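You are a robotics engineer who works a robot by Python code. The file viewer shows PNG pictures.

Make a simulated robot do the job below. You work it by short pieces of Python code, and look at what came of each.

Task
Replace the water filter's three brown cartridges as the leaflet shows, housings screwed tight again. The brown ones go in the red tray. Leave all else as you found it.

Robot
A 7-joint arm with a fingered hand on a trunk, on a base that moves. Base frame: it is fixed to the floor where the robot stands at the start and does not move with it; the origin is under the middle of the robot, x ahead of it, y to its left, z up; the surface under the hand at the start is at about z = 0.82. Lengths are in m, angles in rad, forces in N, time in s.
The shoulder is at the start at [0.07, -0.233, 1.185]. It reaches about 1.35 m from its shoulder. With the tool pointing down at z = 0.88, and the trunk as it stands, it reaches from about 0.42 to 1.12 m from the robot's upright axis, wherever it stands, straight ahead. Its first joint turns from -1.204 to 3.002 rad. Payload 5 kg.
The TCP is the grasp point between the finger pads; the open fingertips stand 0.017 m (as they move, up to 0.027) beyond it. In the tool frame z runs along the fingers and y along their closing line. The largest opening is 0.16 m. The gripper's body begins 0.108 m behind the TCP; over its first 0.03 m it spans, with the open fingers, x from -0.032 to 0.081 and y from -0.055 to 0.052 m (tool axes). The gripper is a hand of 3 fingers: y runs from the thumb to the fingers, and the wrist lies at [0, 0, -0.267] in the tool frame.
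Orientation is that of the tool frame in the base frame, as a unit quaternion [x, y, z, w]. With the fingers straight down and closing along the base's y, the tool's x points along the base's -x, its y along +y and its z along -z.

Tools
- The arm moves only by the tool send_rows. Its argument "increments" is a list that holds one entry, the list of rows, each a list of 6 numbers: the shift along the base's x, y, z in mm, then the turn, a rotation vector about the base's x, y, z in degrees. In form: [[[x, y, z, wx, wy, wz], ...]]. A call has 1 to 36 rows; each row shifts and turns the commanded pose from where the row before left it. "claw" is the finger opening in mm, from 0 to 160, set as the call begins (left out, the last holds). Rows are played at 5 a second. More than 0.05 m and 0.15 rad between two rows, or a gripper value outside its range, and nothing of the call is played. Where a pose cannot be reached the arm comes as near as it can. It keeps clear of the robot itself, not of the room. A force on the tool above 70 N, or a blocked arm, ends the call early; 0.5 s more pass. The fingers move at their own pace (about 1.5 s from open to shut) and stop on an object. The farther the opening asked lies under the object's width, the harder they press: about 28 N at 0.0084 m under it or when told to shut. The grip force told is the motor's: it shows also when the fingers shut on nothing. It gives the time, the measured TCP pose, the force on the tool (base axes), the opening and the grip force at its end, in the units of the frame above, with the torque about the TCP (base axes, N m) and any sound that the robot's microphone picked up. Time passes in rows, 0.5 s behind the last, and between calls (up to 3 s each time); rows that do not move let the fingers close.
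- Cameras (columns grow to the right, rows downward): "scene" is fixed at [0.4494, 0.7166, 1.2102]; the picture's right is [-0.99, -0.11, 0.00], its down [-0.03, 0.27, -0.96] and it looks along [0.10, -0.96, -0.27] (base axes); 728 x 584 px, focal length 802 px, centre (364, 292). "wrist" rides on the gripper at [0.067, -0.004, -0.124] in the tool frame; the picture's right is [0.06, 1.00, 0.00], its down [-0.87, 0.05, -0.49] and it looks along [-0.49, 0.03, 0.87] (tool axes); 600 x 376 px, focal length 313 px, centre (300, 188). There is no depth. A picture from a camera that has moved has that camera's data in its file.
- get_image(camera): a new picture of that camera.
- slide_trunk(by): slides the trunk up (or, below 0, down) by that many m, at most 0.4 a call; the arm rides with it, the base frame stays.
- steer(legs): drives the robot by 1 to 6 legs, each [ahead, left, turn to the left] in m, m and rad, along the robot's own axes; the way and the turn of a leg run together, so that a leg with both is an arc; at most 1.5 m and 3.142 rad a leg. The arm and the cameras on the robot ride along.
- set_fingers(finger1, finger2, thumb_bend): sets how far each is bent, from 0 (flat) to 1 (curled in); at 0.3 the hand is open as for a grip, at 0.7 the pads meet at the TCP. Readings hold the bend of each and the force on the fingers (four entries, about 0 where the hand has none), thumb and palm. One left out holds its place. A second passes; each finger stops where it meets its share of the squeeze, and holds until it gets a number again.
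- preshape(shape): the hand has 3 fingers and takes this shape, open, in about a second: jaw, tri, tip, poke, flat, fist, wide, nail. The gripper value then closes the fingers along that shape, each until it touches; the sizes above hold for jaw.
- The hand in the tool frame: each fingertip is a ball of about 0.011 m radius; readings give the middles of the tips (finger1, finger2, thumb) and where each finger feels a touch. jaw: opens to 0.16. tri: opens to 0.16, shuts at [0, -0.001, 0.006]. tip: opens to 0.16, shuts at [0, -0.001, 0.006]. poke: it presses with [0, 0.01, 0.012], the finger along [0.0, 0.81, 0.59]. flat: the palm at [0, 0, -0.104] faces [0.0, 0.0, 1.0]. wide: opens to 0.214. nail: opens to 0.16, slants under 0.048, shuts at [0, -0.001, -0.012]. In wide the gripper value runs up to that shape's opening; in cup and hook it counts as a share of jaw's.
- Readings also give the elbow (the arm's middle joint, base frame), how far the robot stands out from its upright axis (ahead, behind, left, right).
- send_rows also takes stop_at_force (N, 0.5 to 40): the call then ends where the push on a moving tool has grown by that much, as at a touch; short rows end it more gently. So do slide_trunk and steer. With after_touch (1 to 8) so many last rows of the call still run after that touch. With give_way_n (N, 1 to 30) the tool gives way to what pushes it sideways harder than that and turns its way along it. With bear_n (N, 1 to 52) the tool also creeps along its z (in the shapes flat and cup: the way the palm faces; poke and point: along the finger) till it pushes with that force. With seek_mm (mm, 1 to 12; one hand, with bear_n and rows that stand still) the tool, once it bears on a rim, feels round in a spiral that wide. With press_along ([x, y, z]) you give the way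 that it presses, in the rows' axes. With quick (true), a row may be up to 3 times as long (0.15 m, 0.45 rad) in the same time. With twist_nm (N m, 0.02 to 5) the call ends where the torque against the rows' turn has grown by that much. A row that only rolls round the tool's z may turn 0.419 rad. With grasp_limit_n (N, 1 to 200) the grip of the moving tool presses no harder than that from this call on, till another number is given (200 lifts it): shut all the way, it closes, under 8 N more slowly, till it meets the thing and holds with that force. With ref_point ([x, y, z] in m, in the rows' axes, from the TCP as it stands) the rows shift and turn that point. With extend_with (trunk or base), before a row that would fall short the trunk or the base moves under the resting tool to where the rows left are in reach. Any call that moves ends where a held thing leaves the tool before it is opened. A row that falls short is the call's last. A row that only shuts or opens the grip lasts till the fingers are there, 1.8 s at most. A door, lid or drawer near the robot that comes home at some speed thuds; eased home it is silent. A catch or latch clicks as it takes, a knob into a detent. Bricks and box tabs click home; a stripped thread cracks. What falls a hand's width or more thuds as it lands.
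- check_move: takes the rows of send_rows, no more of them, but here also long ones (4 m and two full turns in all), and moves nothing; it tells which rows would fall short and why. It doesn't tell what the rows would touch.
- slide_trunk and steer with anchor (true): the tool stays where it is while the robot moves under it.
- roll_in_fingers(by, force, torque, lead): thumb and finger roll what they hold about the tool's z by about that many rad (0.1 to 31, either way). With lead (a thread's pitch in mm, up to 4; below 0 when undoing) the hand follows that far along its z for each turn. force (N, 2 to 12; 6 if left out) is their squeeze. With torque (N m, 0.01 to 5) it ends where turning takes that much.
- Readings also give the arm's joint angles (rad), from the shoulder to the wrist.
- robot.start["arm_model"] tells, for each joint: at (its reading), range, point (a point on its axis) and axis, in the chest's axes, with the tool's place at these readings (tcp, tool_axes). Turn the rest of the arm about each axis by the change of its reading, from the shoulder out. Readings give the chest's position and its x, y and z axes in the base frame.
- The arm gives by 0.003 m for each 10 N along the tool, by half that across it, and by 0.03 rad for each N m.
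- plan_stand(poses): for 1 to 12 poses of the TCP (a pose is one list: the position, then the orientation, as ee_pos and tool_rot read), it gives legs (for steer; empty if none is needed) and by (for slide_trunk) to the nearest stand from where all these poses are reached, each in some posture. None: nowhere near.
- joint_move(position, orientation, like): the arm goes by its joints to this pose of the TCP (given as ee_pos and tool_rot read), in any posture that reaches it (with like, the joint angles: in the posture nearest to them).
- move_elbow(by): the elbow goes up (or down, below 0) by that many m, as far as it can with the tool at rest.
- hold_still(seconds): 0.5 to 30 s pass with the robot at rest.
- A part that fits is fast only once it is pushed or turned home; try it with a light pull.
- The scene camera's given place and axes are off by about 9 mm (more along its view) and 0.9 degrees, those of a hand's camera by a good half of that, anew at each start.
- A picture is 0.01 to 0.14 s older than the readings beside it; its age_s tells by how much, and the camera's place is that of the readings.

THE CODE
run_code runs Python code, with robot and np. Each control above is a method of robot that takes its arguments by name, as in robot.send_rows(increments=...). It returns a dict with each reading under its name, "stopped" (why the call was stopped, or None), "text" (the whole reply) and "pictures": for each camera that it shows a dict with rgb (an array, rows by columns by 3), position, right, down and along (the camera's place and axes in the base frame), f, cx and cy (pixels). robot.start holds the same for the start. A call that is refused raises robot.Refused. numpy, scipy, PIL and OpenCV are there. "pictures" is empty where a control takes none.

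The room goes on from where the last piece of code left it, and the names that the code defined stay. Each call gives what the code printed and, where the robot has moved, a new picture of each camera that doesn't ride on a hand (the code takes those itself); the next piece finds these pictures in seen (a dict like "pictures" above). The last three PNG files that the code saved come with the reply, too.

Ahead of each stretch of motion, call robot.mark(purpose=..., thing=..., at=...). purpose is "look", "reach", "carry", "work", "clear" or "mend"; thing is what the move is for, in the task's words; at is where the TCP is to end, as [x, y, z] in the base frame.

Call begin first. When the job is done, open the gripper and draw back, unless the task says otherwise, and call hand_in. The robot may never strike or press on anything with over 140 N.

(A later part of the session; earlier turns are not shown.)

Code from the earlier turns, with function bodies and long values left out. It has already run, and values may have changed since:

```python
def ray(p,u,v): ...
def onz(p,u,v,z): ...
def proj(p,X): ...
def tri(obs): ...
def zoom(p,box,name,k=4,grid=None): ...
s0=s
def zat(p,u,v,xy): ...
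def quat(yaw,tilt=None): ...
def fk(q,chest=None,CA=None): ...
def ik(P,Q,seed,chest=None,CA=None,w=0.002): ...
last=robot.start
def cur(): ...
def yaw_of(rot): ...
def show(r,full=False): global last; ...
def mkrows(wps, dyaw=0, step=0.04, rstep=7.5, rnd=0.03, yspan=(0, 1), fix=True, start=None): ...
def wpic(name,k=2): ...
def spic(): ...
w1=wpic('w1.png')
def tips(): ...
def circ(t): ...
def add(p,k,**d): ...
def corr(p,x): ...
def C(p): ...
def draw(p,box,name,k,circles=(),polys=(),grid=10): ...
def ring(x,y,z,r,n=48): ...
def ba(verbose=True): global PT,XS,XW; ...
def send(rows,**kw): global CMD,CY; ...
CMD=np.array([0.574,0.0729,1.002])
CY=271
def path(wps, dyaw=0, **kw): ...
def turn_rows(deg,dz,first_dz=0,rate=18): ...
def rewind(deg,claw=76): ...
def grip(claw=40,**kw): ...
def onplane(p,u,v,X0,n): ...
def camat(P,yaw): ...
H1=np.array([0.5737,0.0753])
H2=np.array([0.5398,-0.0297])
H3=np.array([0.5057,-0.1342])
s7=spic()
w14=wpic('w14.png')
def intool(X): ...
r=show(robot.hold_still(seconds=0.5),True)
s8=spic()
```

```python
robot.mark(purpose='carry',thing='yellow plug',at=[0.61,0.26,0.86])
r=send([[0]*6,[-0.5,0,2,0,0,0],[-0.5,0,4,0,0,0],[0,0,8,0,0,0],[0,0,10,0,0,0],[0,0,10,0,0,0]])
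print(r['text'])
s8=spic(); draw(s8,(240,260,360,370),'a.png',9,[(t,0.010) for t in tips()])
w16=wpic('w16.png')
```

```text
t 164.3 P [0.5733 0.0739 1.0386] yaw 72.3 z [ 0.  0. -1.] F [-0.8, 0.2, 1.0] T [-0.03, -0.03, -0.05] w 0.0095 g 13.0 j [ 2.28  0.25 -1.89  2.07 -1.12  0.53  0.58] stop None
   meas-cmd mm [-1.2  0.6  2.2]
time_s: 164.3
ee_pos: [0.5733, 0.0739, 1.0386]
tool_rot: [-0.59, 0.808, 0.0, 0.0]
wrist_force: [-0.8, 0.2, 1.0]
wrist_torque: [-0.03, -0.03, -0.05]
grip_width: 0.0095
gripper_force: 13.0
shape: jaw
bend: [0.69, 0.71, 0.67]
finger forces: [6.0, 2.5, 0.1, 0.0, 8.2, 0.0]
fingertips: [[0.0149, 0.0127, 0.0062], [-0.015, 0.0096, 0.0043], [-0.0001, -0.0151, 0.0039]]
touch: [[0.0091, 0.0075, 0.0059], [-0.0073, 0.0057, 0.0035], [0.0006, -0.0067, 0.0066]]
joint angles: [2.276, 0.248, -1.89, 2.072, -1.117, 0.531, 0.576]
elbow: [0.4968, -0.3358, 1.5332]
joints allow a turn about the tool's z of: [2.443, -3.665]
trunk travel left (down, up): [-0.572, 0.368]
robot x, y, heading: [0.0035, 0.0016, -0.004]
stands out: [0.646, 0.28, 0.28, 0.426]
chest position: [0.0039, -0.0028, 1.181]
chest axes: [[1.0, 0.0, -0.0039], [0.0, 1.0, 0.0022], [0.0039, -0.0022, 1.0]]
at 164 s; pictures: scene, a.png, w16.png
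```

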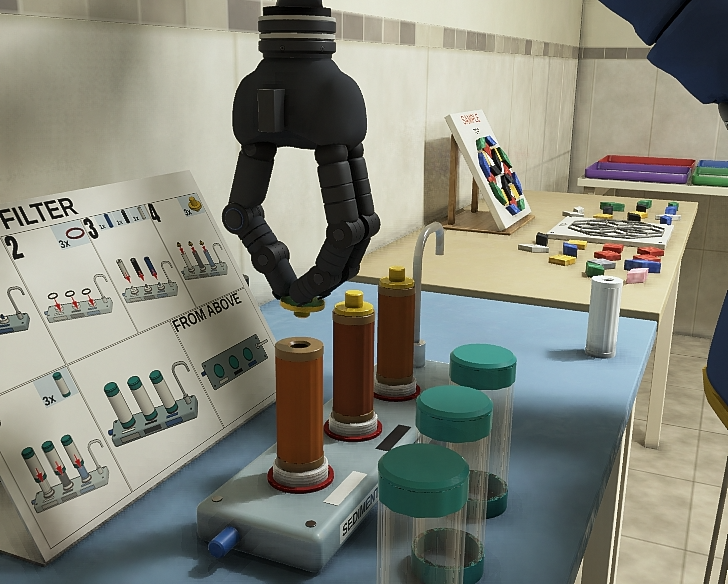

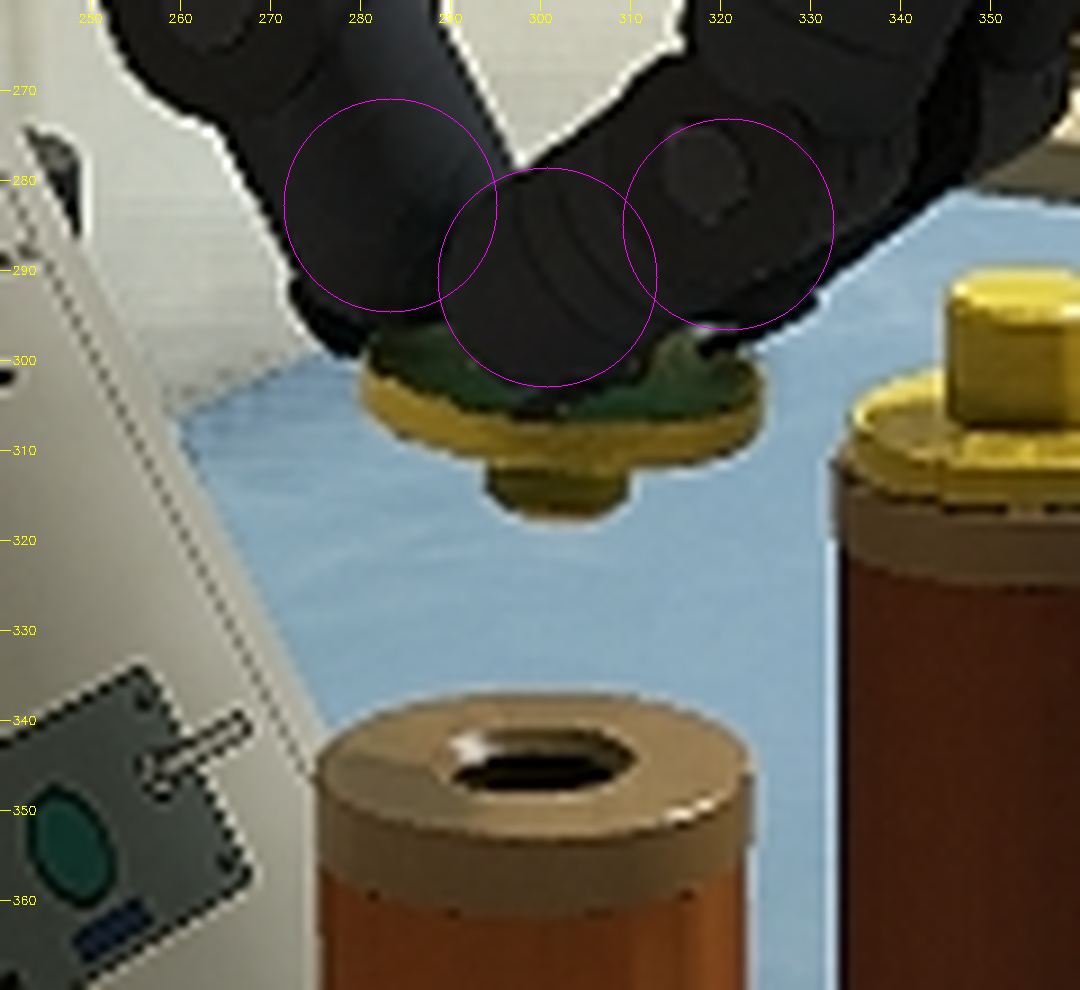

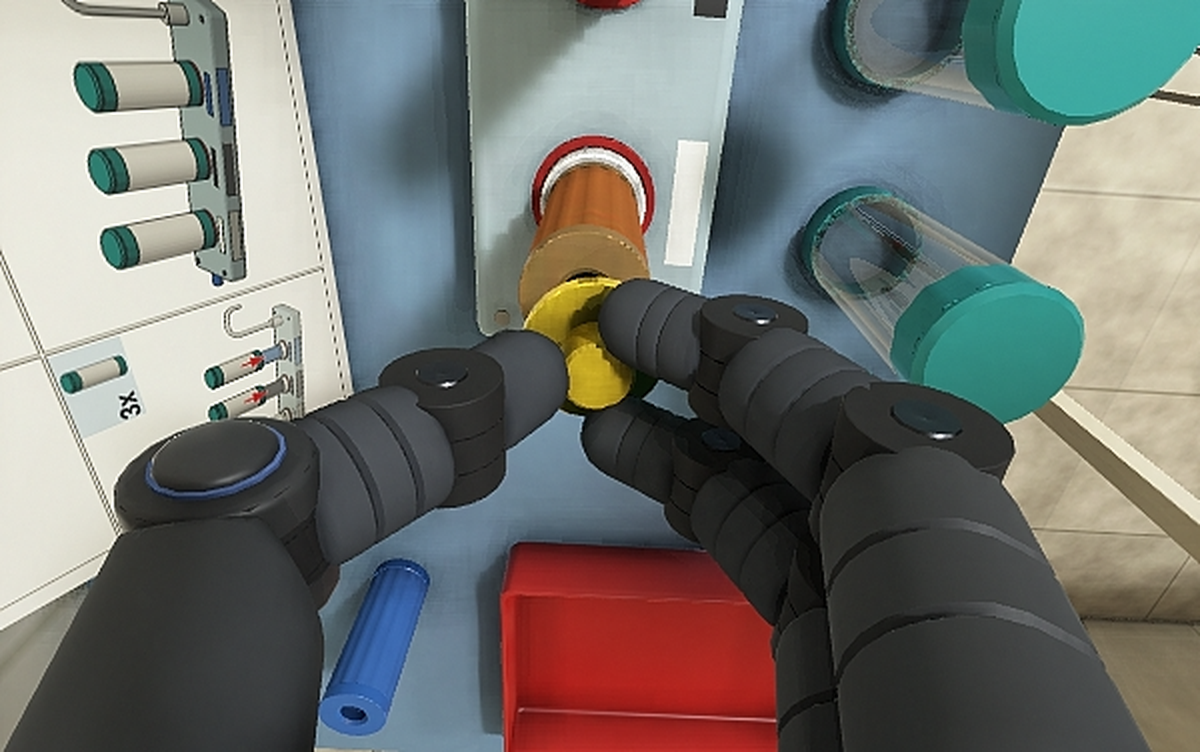

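```python
Q1=np.array([0.615,0.255])
r=send(path([[Q1[0],Q1[1],1.02],[Q1[0],Q1[1],0.862]],step=0.035,rnd=0.07))
r=send([[0,0,-2,0,0,0]]*8,stop_at_force=2)
print(r['text'])
w17=wpic('w17.png')
```

```text
t 167.0 P [0.6148 0.2545 0.862 ] yaw 72.3 z [-0.002 -0.001 -1.   ] F [-0.5, 0.4, -0.7] T [0.01, 0.01, 0.01] w 0.0078 g 13.9 j [ 2.03 -0.12 -2.    1.74 -1.02  0.37  0.61] stop None
   meas-cmd mm [-0.8  1.1  2.4]
t 168.8 P [0.6145 0.2573 0.8518] yaw 72.3 z [-0.002 -0.001 -1.   ] F [-1.1, 0.6, -0.4] T [0.04, -0.01, 0.04] w 0.0079 g 14.0 j [ 2.02 -0.13 -2.01  1.74 -1.02  0.35  0.61] stop stopped in row 7: the force on the tool changed by as much as was asked; the commanded pose now lies on the row's line, as far along as the tool got
time_s: 168.8
ee_pos: [0.6145, 0.2573, 0.8518]
tool_rot: [-0.59, 0.808, 0.0, -0.001]
wrist_force: [-1.1, 0.6, -0.4]
wrist_torque: [0.04, -0.01, 0.04]
grip_width: 0.0079
gripper_force: 14.0
shape: jaw
bend: [0.69, 0.71, 0.68]
finger forces: [8.8, 3.8, 0.0, 0.0, 10.5, 0.0]
fingertips: [[0.0149, 0.0127, 0.0062], [-0.0148, 0.011, 0.0047], [-0.0001, -0.0151, 0.0039]]
touch: [[0.0086, 0.0084, 0.006], [-0.007, 0.0061, 0.0049], [0.0012, -0.0064, 0.0053]]
joint angles: [2.019, -0.126, -2.007, 1.742, -1.016, 0.354, 0.609]
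elbow: [0.5769, -0.1298, 1.405]
joints allow a turn about the tool's z of: [2.443, -2.618]
trunk travel left (down, up): [-0.572, 0.368]
robot x, y, heading: [0.0035, 0.0016, -0.004]
stands out: [0.687, 0.28, 0.309, 0.311]
chest position: [0.0053, -0.002, 1.1807]
chest axes: [[1.0, 0.0, -0.0045], [0.0, 1.0, 0.0006], [0.0045, -0.0006, 1.0]]
stopped in row 7: the force on the tool changed by as much as was asked; the commanded pose now lies on the row's line, as far along as the tool got
at 169 s; pictures: scene, w17.png
```

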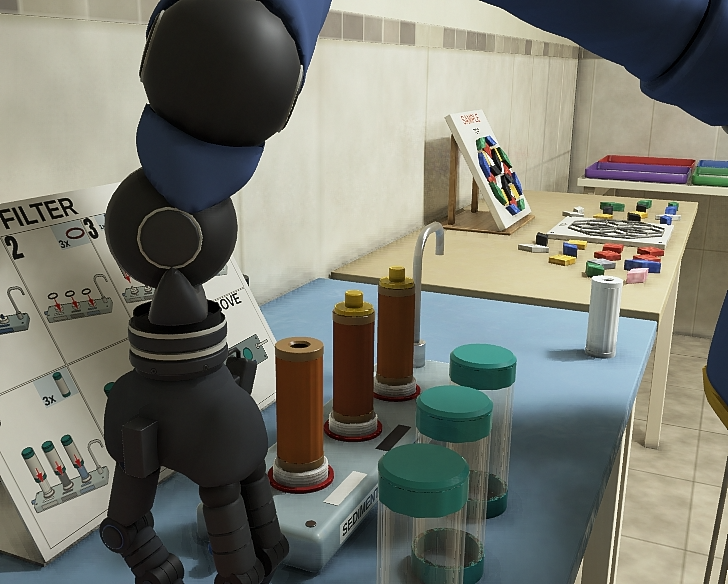

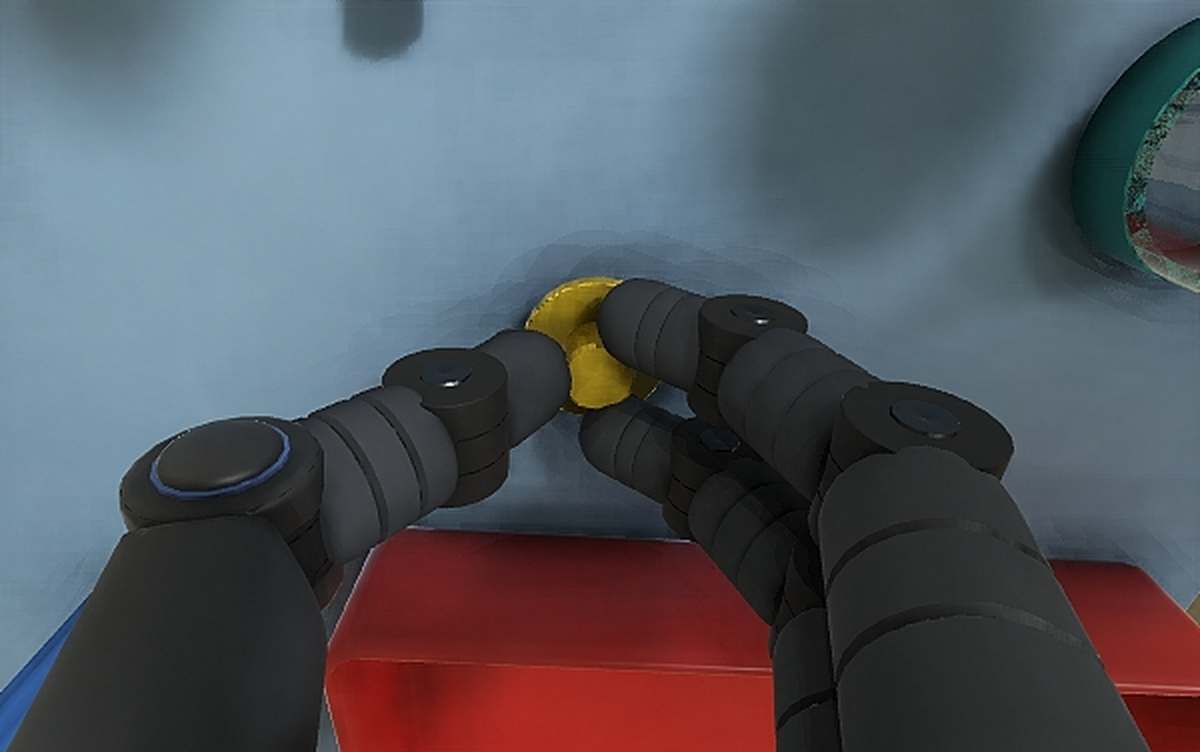

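```python
robot.mark(purpose='clear',thing='yellow plug',at=[0.615,0.256,0.89])
r=send([[0,0,2,0,0,0],[0,0,1,0,0,0],[0,0,3,0,0,0],[0,0,10,0,0,0],[0,0,25,0,0,0]],claw=20)
w18=wpic('w18.png')
```

```text
t 170.3 P [0.6147 0.2561 0.8927] yaw 72.3 z [ 0.001 -0.002 -1.   ] F [-0.6, 0.1, -0.4] T [0.06, -0.01, 0.0] w 0.0204 g 0.1 j [ 2.06 -0.11 -1.97  1.75 -1.04  0.4   0.6 ] stop None
   meas-cmd mm [-0.4  0.4  2.3]
at 170 s; pictures: scene, w18.png
```

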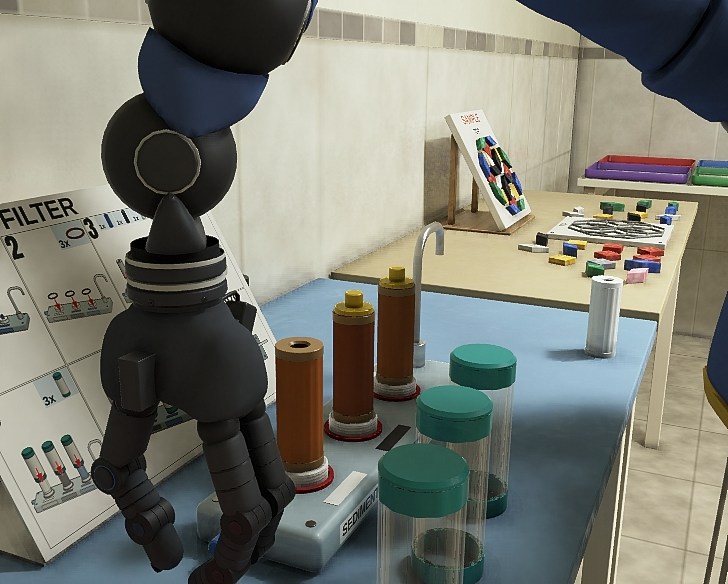

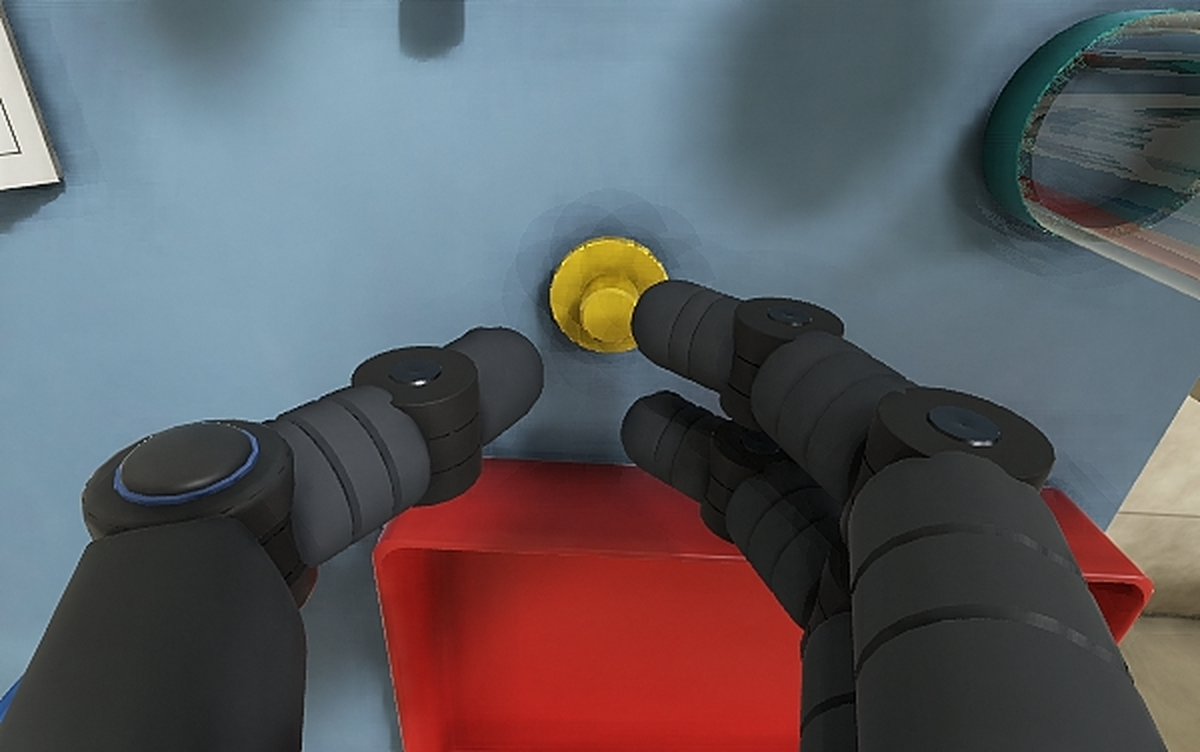

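```python
PL1=onz(C(w18),304.5,147.5,0.8345); print('plug1',PL1,onz(C(w18),304,156.5,0.848))
c=C(w18); print('tray',onz(c,188,276,0.867),onz(c,576,293,0.867))
e1=np.array([-0.95,0.313]);e2=np.array([0.305,0.952]);T0c=np.array([0.697,0.315])
TS={1:T0c+0.125*e1+0.135*e2,2:T0c+0.19*e1+0.055*e2,3:T0c+0.065*e1+0.055*e2}
P=cur()[0]
for k,v in TS.items(): print(k,v,robot.check_move(increments=[[[0,0,130,0,0,0],[(v[0]-P[0])*1000,(v[1]-P[1])*1000,0,0,0,0],[0,0,-110,0,0,0]]])['text'].split('\n')[0])
robot.mark(purpose='reach',thing='brown sediment cartridge',at=[H1[0],H1[1],0.963])
r=send(path([[0.603,0.215,1.022],[H1[0],H1[1],1.022],[H1[0],H1[1],0.963]],step=0.035,rnd=0.03),claw=62)
w19=wpic('w19.png')
r=send([[0]*6,[0]*6],claw=20,grasp_limit_n=16); print(last['fingertips'],last['finger forces'],circ(tips()))
```

```text
plug1 [0.60863147 0.2567677  0.8345    ] [0.60905975 0.25689036 0.848     ]
tray [0.70211428 0.31290815 0.867     ] [0.45303784 0.39177766 0.867     ]
1 [0.619425 0.482645] would fall short: row 2, 3 (row 2: joint 2, 5 at its end (1 is at the shoulder); short by 0.033 m and 0.0 rad; no clear posture reaches the last pose from here; it does with the base 0.071 m ahead and 0.071 to the left; it does with the tool turned by [0.227, 0.122, 0.0] rad about the base axes; with extend_with the robot looks for a place from which the rows are in reach)
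2 [0.533275 0.42683 ] every row is in reach
3 [0.652025 0.387705] every row is in reach
t 173.0 P [0.5742 0.0723 0.9626] yaw 72.0 z [-0.    -0.003 -1.   ] F [0.0, 0.5, 0.6] T [0.03, -0.02, 0.02] w 0.0622 g 0.0 j [ 2.18  0.22 -1.95  2.1  -1.08  0.4   0.6 ] stop None
   meas-cmd mm [-0.1 -1.4  2. ]
t 174.4 P [0.5744 0.0727 0.9624] yaw 72.3 z [-0.    -0.003 -1.   ] F [0.1, 0.4, 0.8] T [-0.03, 0.01, 0.03] w 0.0345 g 16.3 j [ 2.18  0.22 -1.95  2.1  -1.08  0.4   0.6 ] stop None
   meas-cmd mm [ 0.1 -1.   1.8]
[[0.0142, 0.0252, 0.0062], [-0.0147, 0.0264, 0.0056], [0.0005, -0.0277, 0.0046]] [5.7, 6.4, 0.1, 0.1, 11.9, 0.0] (array([0.57384838, 0.07420334]), np.float64(0.028740133871057248))
at 174 s; pictures: scene, w19.png
```

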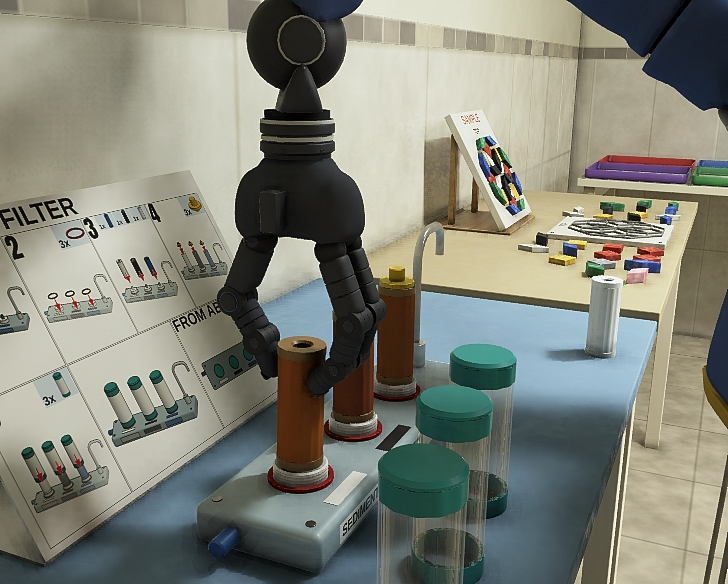

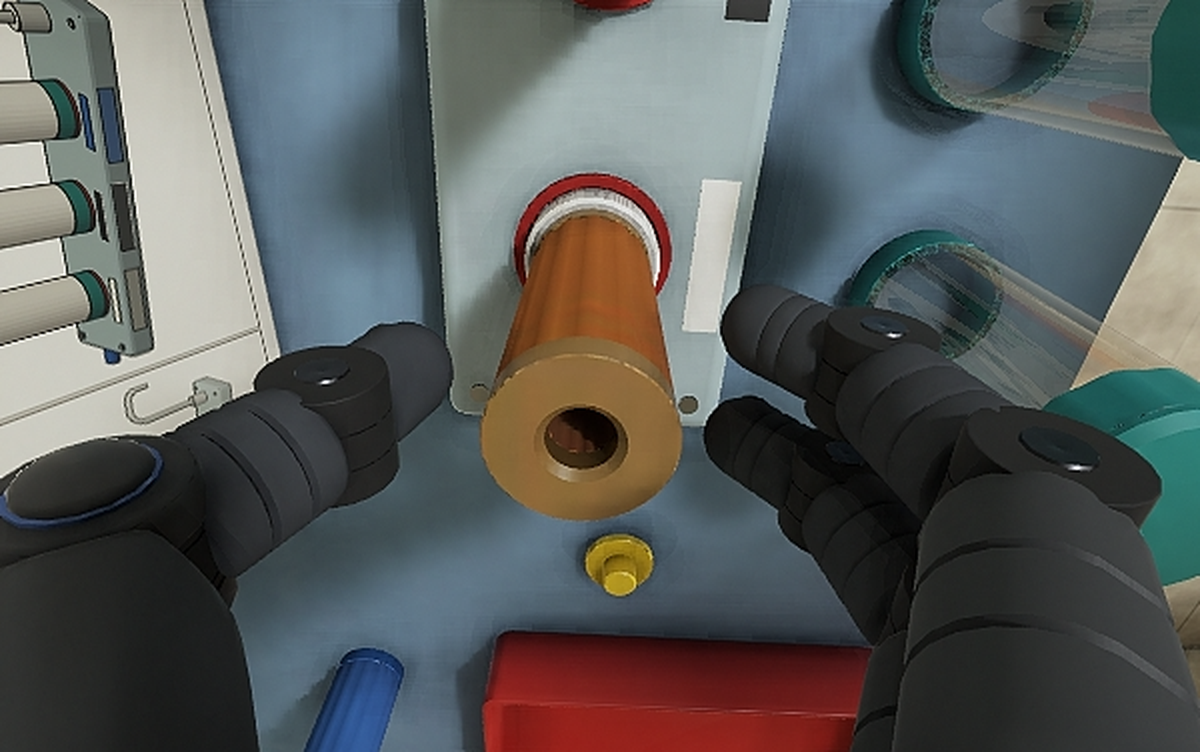

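```python
CMD=CMD+np.array([0.0005,-0.0023,0]); BIAS=np.array([-0.0006,0.0014,0.0022])
def send(rows,**kw):
    global CMD,CY
    rows=np.array(rows,float)
    for i in range(0,len(rows),36):
        rr=rows[i:i+36].round(3)
        r=robot.send_rows(increments=[rr.tolist()],**kw); show(r)
        P,rot=cur()
        if r['stopped'] or 'bear_n' in kw or 'give_way_n' in kw:
            cs=np.vstack([np.zeros(6),np.cumsum(rr,0)]);tt=np.linspace(0,len(rr),400)
            dense=np.array([np.interp(tt,np.arange(len(cs)),cs[:,k]) for k in range(6)]).T
            dy=((CY+dense[:,5]-yaw_of(rot)+180)%360-180)
            cost=np.linalg.norm(CMD+dense[:,:3]/1000-(P-BIAS),axis=1)+np.abs(dy)*0.001
            k=np.argmin(cost)
            if 'bear_n' in kw or 'give_way_n' in kw: CMD=P-BIAS
            else: CMD=CMD+dense[k,:3]/1000
            CY+=dense[k,5]
            if r['stopped']: break
        else:
            CMD=CMD+rr[:,:3].sum(0)/1000; CY+=rr[:,5].sum()
            print('   meas-cmd mm',((P-CMD)*1000).round(1))
    return r
TS={1:T0c+0.205*e1+0.05*e2,2:T0c+0.05*e1+0.05*e2,3:T0c+0.128*e1+0.05*e2}
robot.mark(purpose='carry',thing='brown sediment cartridge',at=[TS[1][0],TS[1][1],0.916])
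r=send([[0,0.3,3,0,0,0]]*3,stop_at_force=8)
if not r['stopped']:
    r=send([[0,0,8,0,0,0],[0,0,15,0,0,0],[0,0,20,0,0,0],[0,0,12,0,0,0]])
s9=spic(); zoom(s9,(250,370,350,500),'a.png',8,10)
w20=wpic('w20.png')
P=cur()[0];v=TS[1];print(robot.check_move(increments=[[[(v[0]-P[0])*1000,(v[1]-P[1])*1000,0,0,0,0],[0,0,-115,0,0,0]]])['text'].split('\n')[0])
```

```text
t 175.3 P [0.5725 0.0741 0.9723] yaw 72.3 z [-0.    -0.003 -1.   ] F [-0.3, -0.4, -1.2] T [-0.02, 0.01, 0.03] w 0.0344 g 15.8 j [ 2.19  0.23 -1.94  2.1  -1.08  0.42  0.6 ] stop None
   meas-cmd mm [-2.3  1.8  2.7]
t 176.6 P [0.5722 0.0733 1.0279] yaw 72.3 z [ 0.  0. -1.] F [-0.2, 0.6, -1.9] T [0.0, -0.04, -0.01] w 0.0344 g 16.2 j [ 2.26  0.25 -1.9   2.08 -1.11  0.51  0.58] stop None
   meas-cmd mm [-2.6  1.   3.3]
every row is in reach
at 177 s; pictures: scene, a.png, w20.png
```

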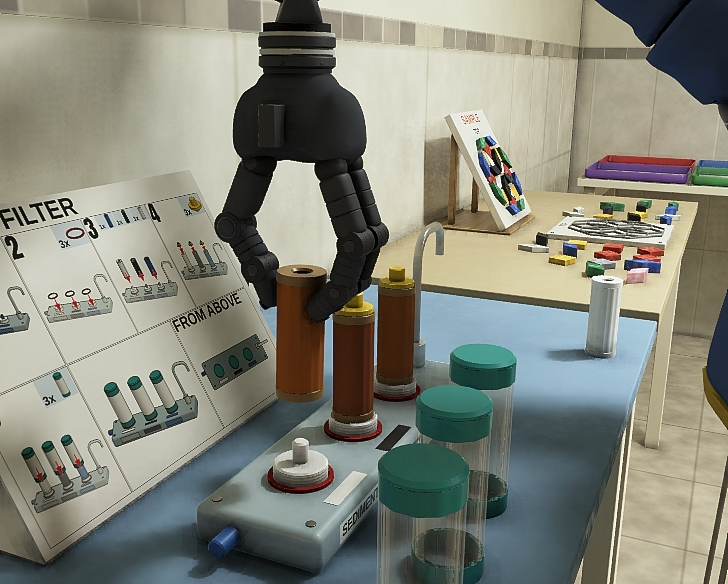

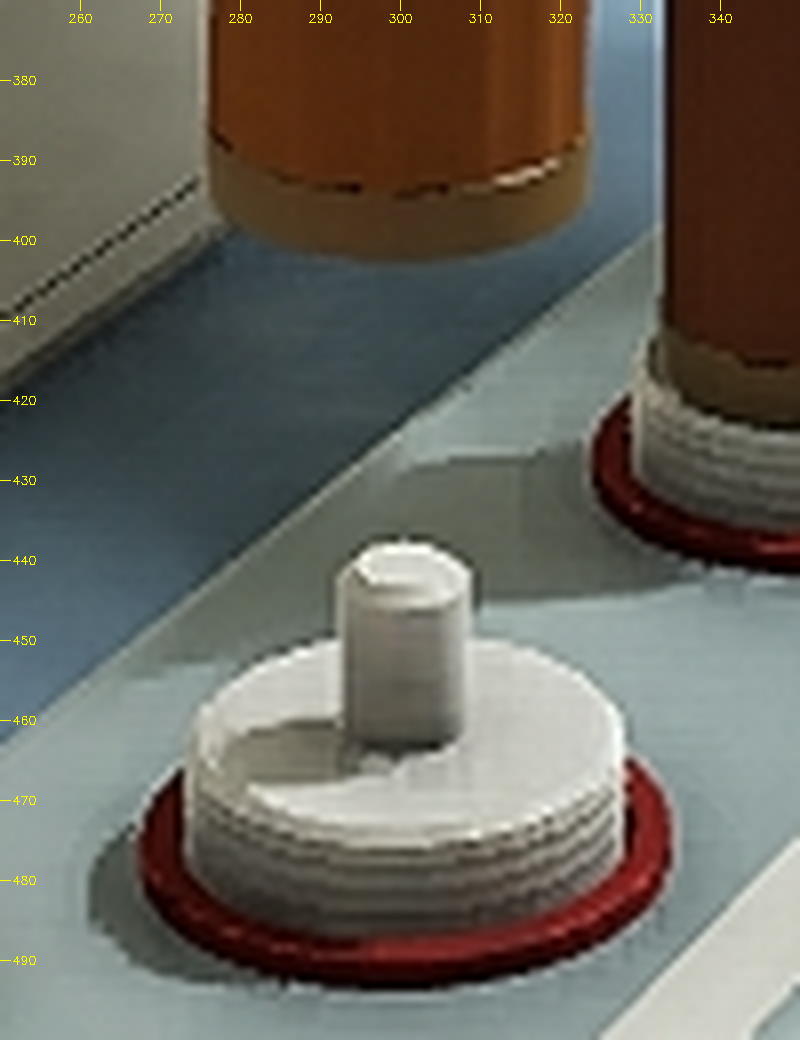

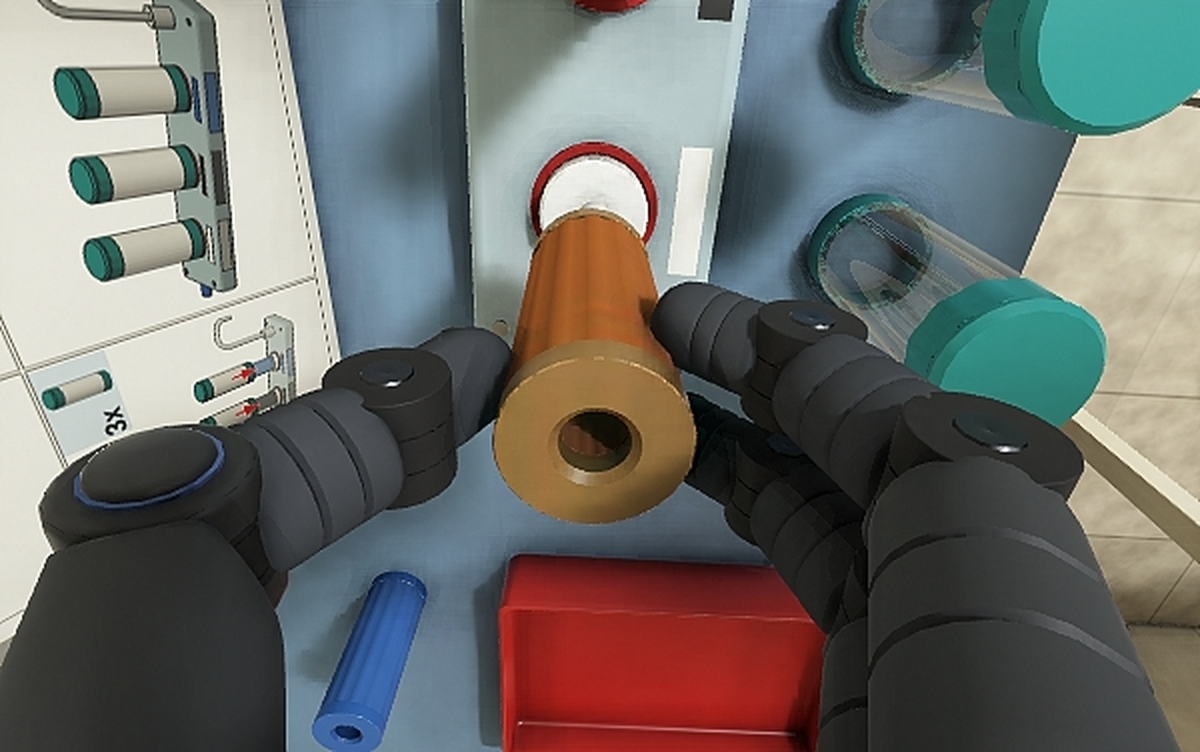

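```python
v=TS[1]
r=send(path([[0.565,0.28,1.028],[v[0],v[1],1.02],[v[0],v[1],0.923]],step=0.04,rnd=0.05))
w21=wpic('w21.png')
r=send([[0,0,-3,0,0,0]]*6,stop_at_force=3)
TC={1:(circ(tips())[0],cur()[0][2])};print(TC)
```

```text
t 180.2 P [0.517  0.427  0.9224] yaw 72.3 z [-0.    -0.003 -1.   ] F [0.0, -0.6, -0.8] T [-0.01, -0.01, -0.01] w 0.0339 g 15.9 j [ 2.08 -0.39 -1.82  1.54 -1.13  0.48  0.72] stop None
   meas-cmd mm [-1.1  1.6  1.6]
t 181.6 P [0.5172 0.4282 0.9149] yaw 72.3 z [-0.    -0.003 -1.   ] F [-0.7, 0.0, 0.2] T [0.0, 0.02, 0.02] w 0.0339 g 16.1 j [ 2.07 -0.39 -1.83  1.54 -1.13  0.47  0.72] stop stopped in row 4: the force on the tool changed by as much as was asked; the commanded pose now lies on the row's line, as far along as the tool got
{1: (array([0.51664838, 0.42970334]), np.float64(0.9149))}
at 182 s; pictures: scene, w21.png
```

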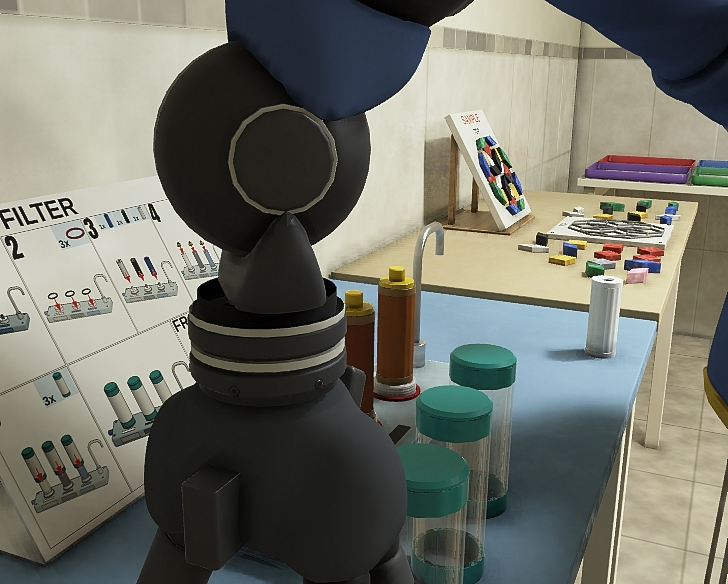

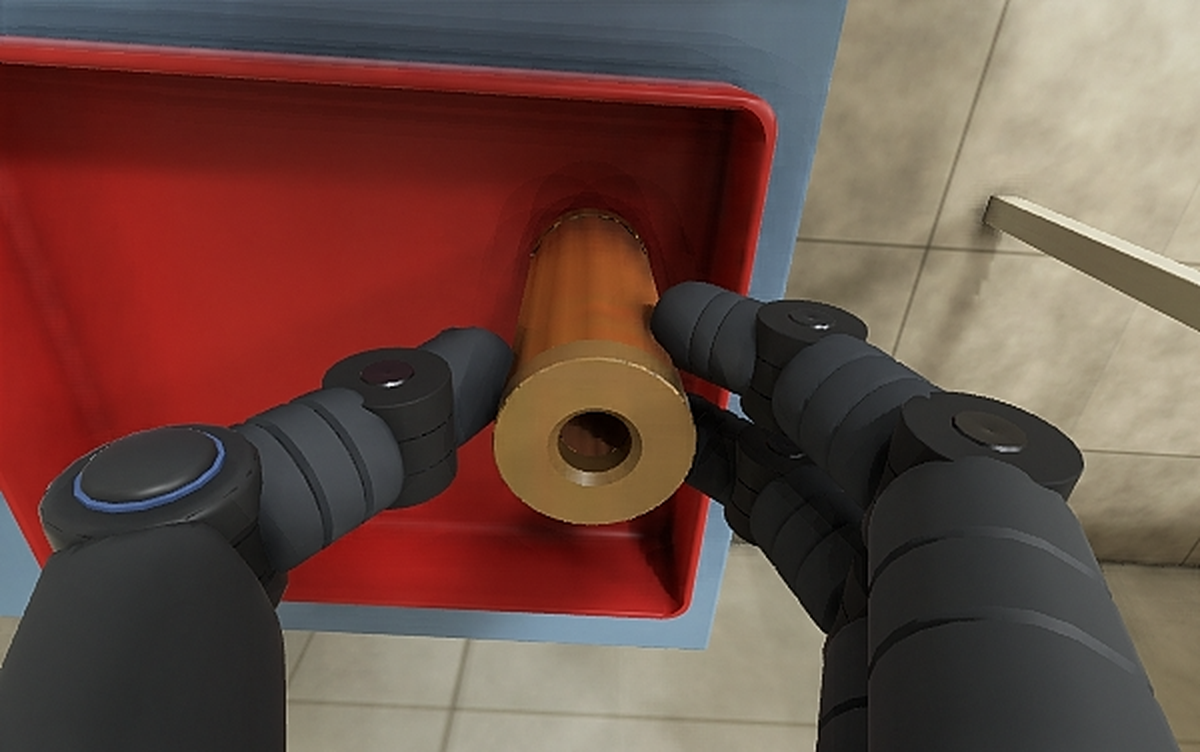

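```python
robot.mark(purpose='clear',thing='brown sediment cartridge',at=[v[0],v[1],0.96])
r=send([[0]*6,[0,0,12,0,0,0],[0,0,30,0,0,0]],claw=60)
robot.mark(purpose='reach',thing='brown carbon cartridge',at=[H2[0],H2[1],0.963])
r=send(path([[v[0],v[1],1.02],[H2[0]+0.01,H2[1]+0.06,1.03],[H2[0],H2[1],1.015],[H2[0],H2[1],0.963]],step=0.045,rnd=0.04))
w22=wpic('w22.png')
r=send([[0]*6,[0]*6],claw=20); print(last['fingertips'],last['finger forces'],circ(tips()))
```

```text
t 183.5 P [0.5157 0.426  0.958 ] yaw 72.3 z [-0.    -0.003 -1.   ] F [-0.3, -0.5, -0.1] T [0.02, 0.0, 0.02] w 0.0595 g 0.0 j [ 2.12 -0.37 -1.78  1.54 -1.16  0.52  0.71] stop None
   meas-cmd mm [-2.4  0.6  3.3]
t 187.6 P [ 0.5394 -0.029   0.9629] yaw 72.3 z [-0.    -0.003 -1.   ] F [0.9, -0.4, -0.2] T [0.0, -0.02, 0.01] w 0.0595 g 0.1 j [ 2.15  0.43 -1.88  2.28 -1.19  0.35  0.57] stop None
   meas-cmd mm [-1.   2.1  2.1]
t 189.4 P [ 0.5393 -0.0293  0.9631] yaw 72.3 z [-0.    -0.003 -1.   ] F [0.4, 0.9, 0.2] T [0.01, 0.0, 0.0] w 0.0344 g 16.0 j [ 2.15  0.43 -1.88  2.28 -1.19  0.35  0.57] stop None
   meas-cmd mm [-1.1  1.8  2.3]
[[0.015, 0.0265, 0.0065], [-0.0146, 0.0263, 0.0057], [0.0002, -0.0268, 0.0041]] [5.6, 6.7, 0.0, 0.1, 12.2, 0.1] (array([ 0.53741484, -0.02909907]), np.float64(0.028659124155741712))
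at 189 s; pictures: scene, w22.png
```

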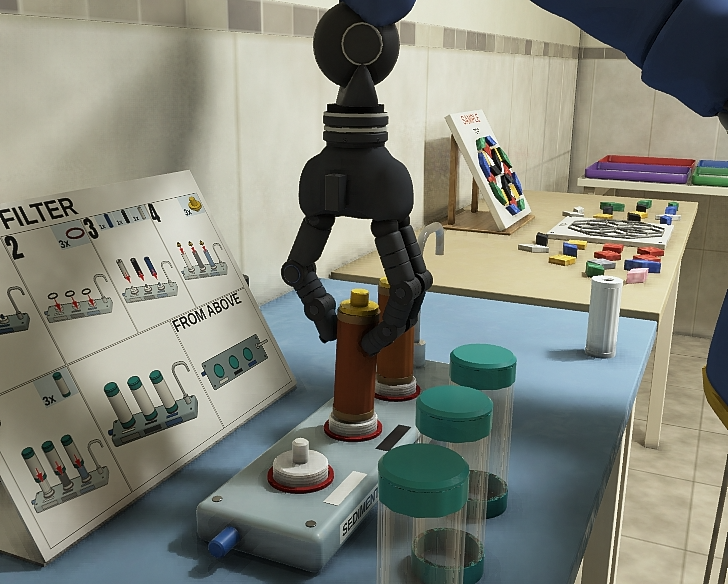

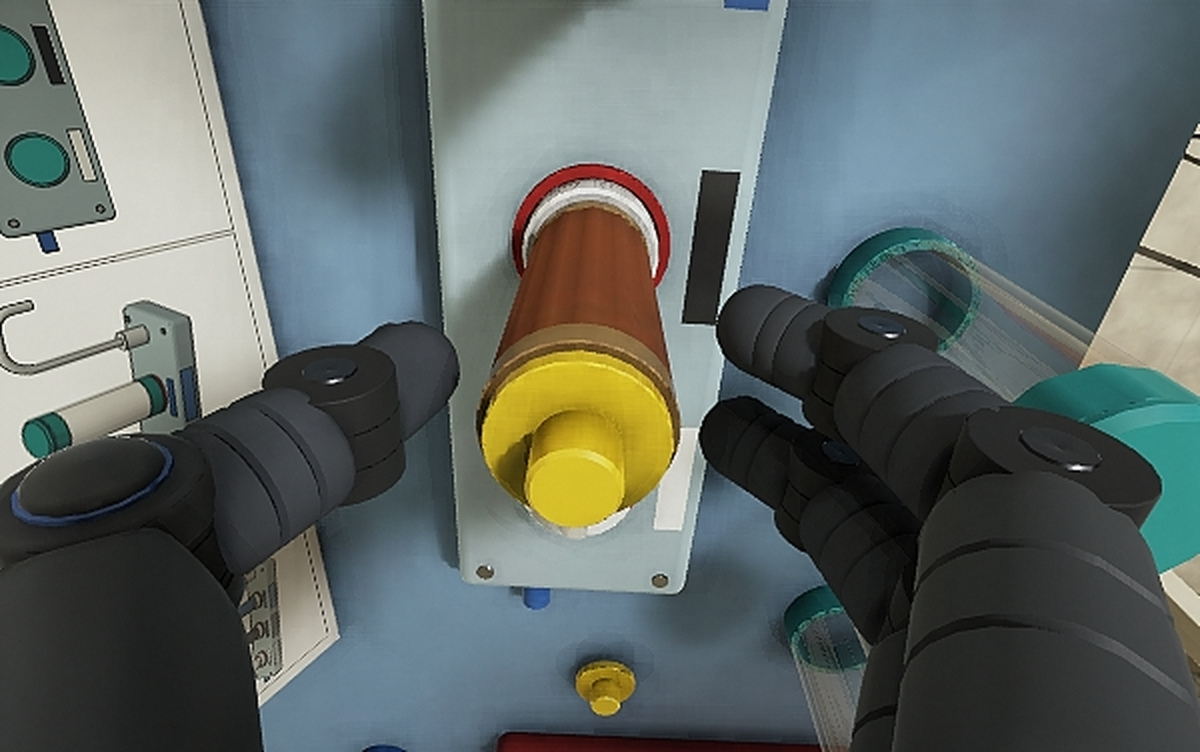

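```python
v=TS[2]
robot.mark(purpose='carry',thing='brown carbon cartridge',at=[v[0],v[1],0.916])
r=send([[0.3,0,4,0,0,0]]*3,stop_at_force=8)
assert not r['stopped']
P=CMD+BIAS
r=send(path([[P[0],P[1],1.035],[v[0],v[1],1.02],[v[0],v[1],0.923]],step=0.04,rnd=0.035))
w23=wpic('w23.png')
r=send([[0,0,-3,0,0,0]]*6,stop_at_force=3)
TC[2]=(circ(tips())[0],cur()[0][2]);print(TC)
```

```text
t 190.5 P [ 0.5409 -0.0285  0.9754] yaw 72.3 z [-0.    -0.003 -1.   ] F [0.1, -0.2, -1.9] T [0.03, 0.01, 0.01] w 0.0346 g 15.9 j [ 2.16  0.44 -1.87  2.27 -1.2   0.38  0.56] stop None
   meas-cmd mm [-0.4  2.6  2.6]
t 194.7 P [0.6636 0.3792 0.9236] yaw 72.3 z [-0.    -0.003 -1.   ] F [0.3, 0.6, -1.7] T [-0.01, 0.02, -0.01] w 0.0345 g 15.6 j [ 2.03 -0.31 -1.93  1.36 -1.16  0.53  0.44] stop None
   meas-cmd mm [-1.8  2.4  2.8]
t 196.2 P [0.6642 0.3793 0.9148] yaw 72.3 z [-0.    -0.003 -1.   ] F [-0.2, -0.2, -1.2] T [0.0, 0.01, 0.0] w 0.0347 g 16.3 j [ 2.02 -0.31 -1.94  1.36 -1.16  0.52  0.44] stop stopped in row 5: the force on the tool changed by as much as was asked; the commanded pose now lies on the row's line, as far along as the tool got
{1: (array([0.51664838, 0.42970334]), np.float64(0.9149)), 2: (array([0.66211401, 0.37892801]), np.float64(0.9148))}
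at 196 s; pictures: scene, w23.png
```

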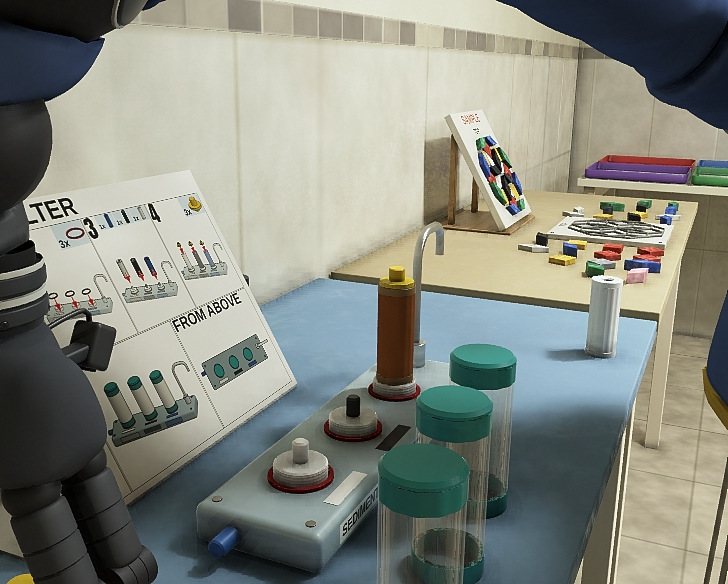

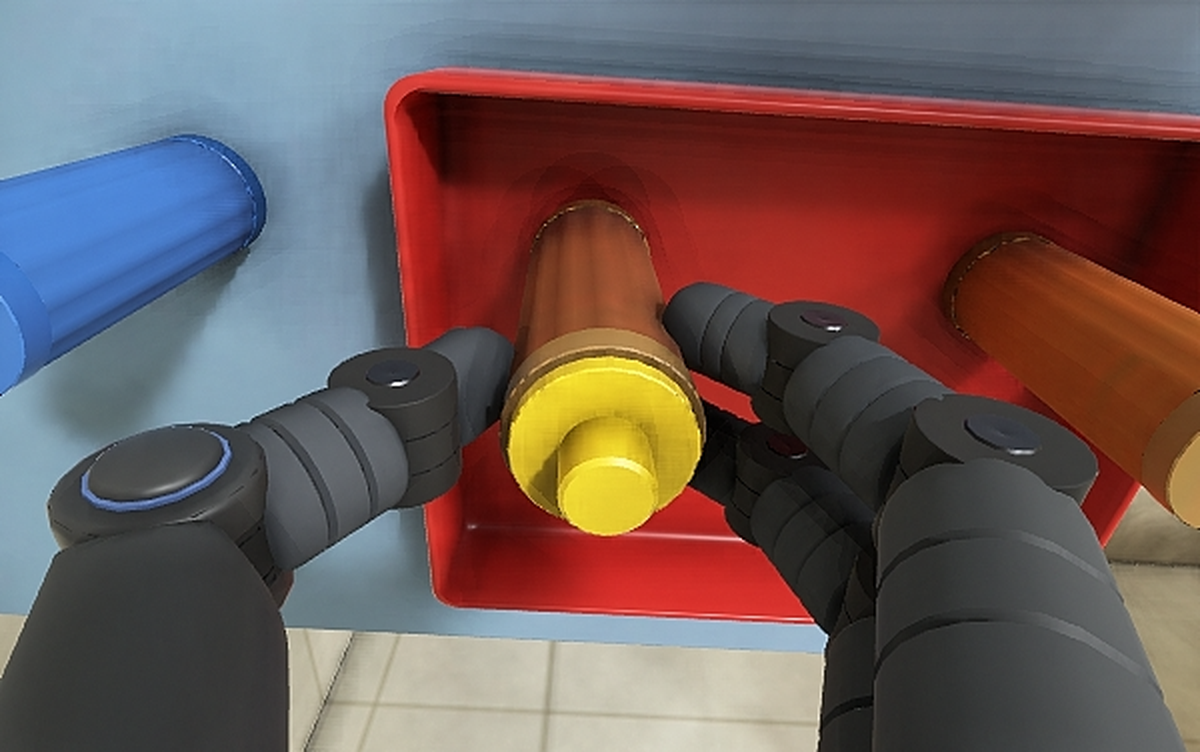

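```python
robot.mark(purpose='clear',thing='brown carbon cartridge',at=[v[0],v[1],0.975])
r=send([[0]*6,[0,0,14,0,0,0],[0,0,35,0,0,0]],claw=60)
w24=wpic('w24.png')
robot.mark(purpose='reach',thing='brown membrane cartridge',at=[H3[0],H3[1],0.963])
g=H3+0.003*np.array([0.95,-0.31])
r=send(path([[v[0],v[1],1.02],[g[0]+0.016,g[1]+0.05,1.03],[g[0],g[1],1.015],[g[0],g[1],0.963]],step=0.045,rnd=0.04))
w25=wpic('w25.png')
r=send([[0]*6,[0]*6],claw=20); print(last['fingertips'],last['finger forces'],circ(tips()))
w26=wpic('w26.png')
```

```text
t 198.1 P [0.6653 0.3776 0.9649] yaw 72.3 z [ 0.001 -0.002 -1.   ] F [-0.7, 0.7, -0.2] T [0.01, -0.01, 0.02] w 0.0601 g 0.0 j [ 2.07 -0.3  -1.9   1.35 -1.2   0.57  0.42] stop None
   meas-cmd mm [-0.1  0.8  3.3]
t 202.2 P [ 0.5093 -0.1346  0.962 ] yaw 72.3 z [-0.    -0.003 -1.   ] F [0.2, -0.5, -0.6] T [0.02, -0.02, -0.02] w 0.0598 g 0.1 j [ 2.23  0.63 -1.98  2.42 -1.18  0.35  0.49] stop None
   meas-cmd mm [0.1 1.9 1.2]
t 204.0 P [ 0.5083 -0.1334  0.9628] yaw 72.3 z [-0.    -0.003 -1.   ] F [0.5, -0.3, 0.8] T [-0.01, 0.0, 0.0] w 0.0323 g 10.9 j [ 2.23  0.63 -1.98  2.42 -1.18  0.35  0.49] stop None
   meas-cmd mm [-0.9  3.1  2. ]
[[0.0147, 0.0275, 0.0056], [-0.0152, 0.0248, 0.0059], [-0.0006, -0.0269, 0.0041]] [5.1, 4.8, 0.0, 0.0, 9.3, 0.0] (array([ 0.50605148, -0.13475066]), np.float64(0.028746502659798806))
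at 204 s; pictures: scene, w24.png, w25.png, w26.png
```

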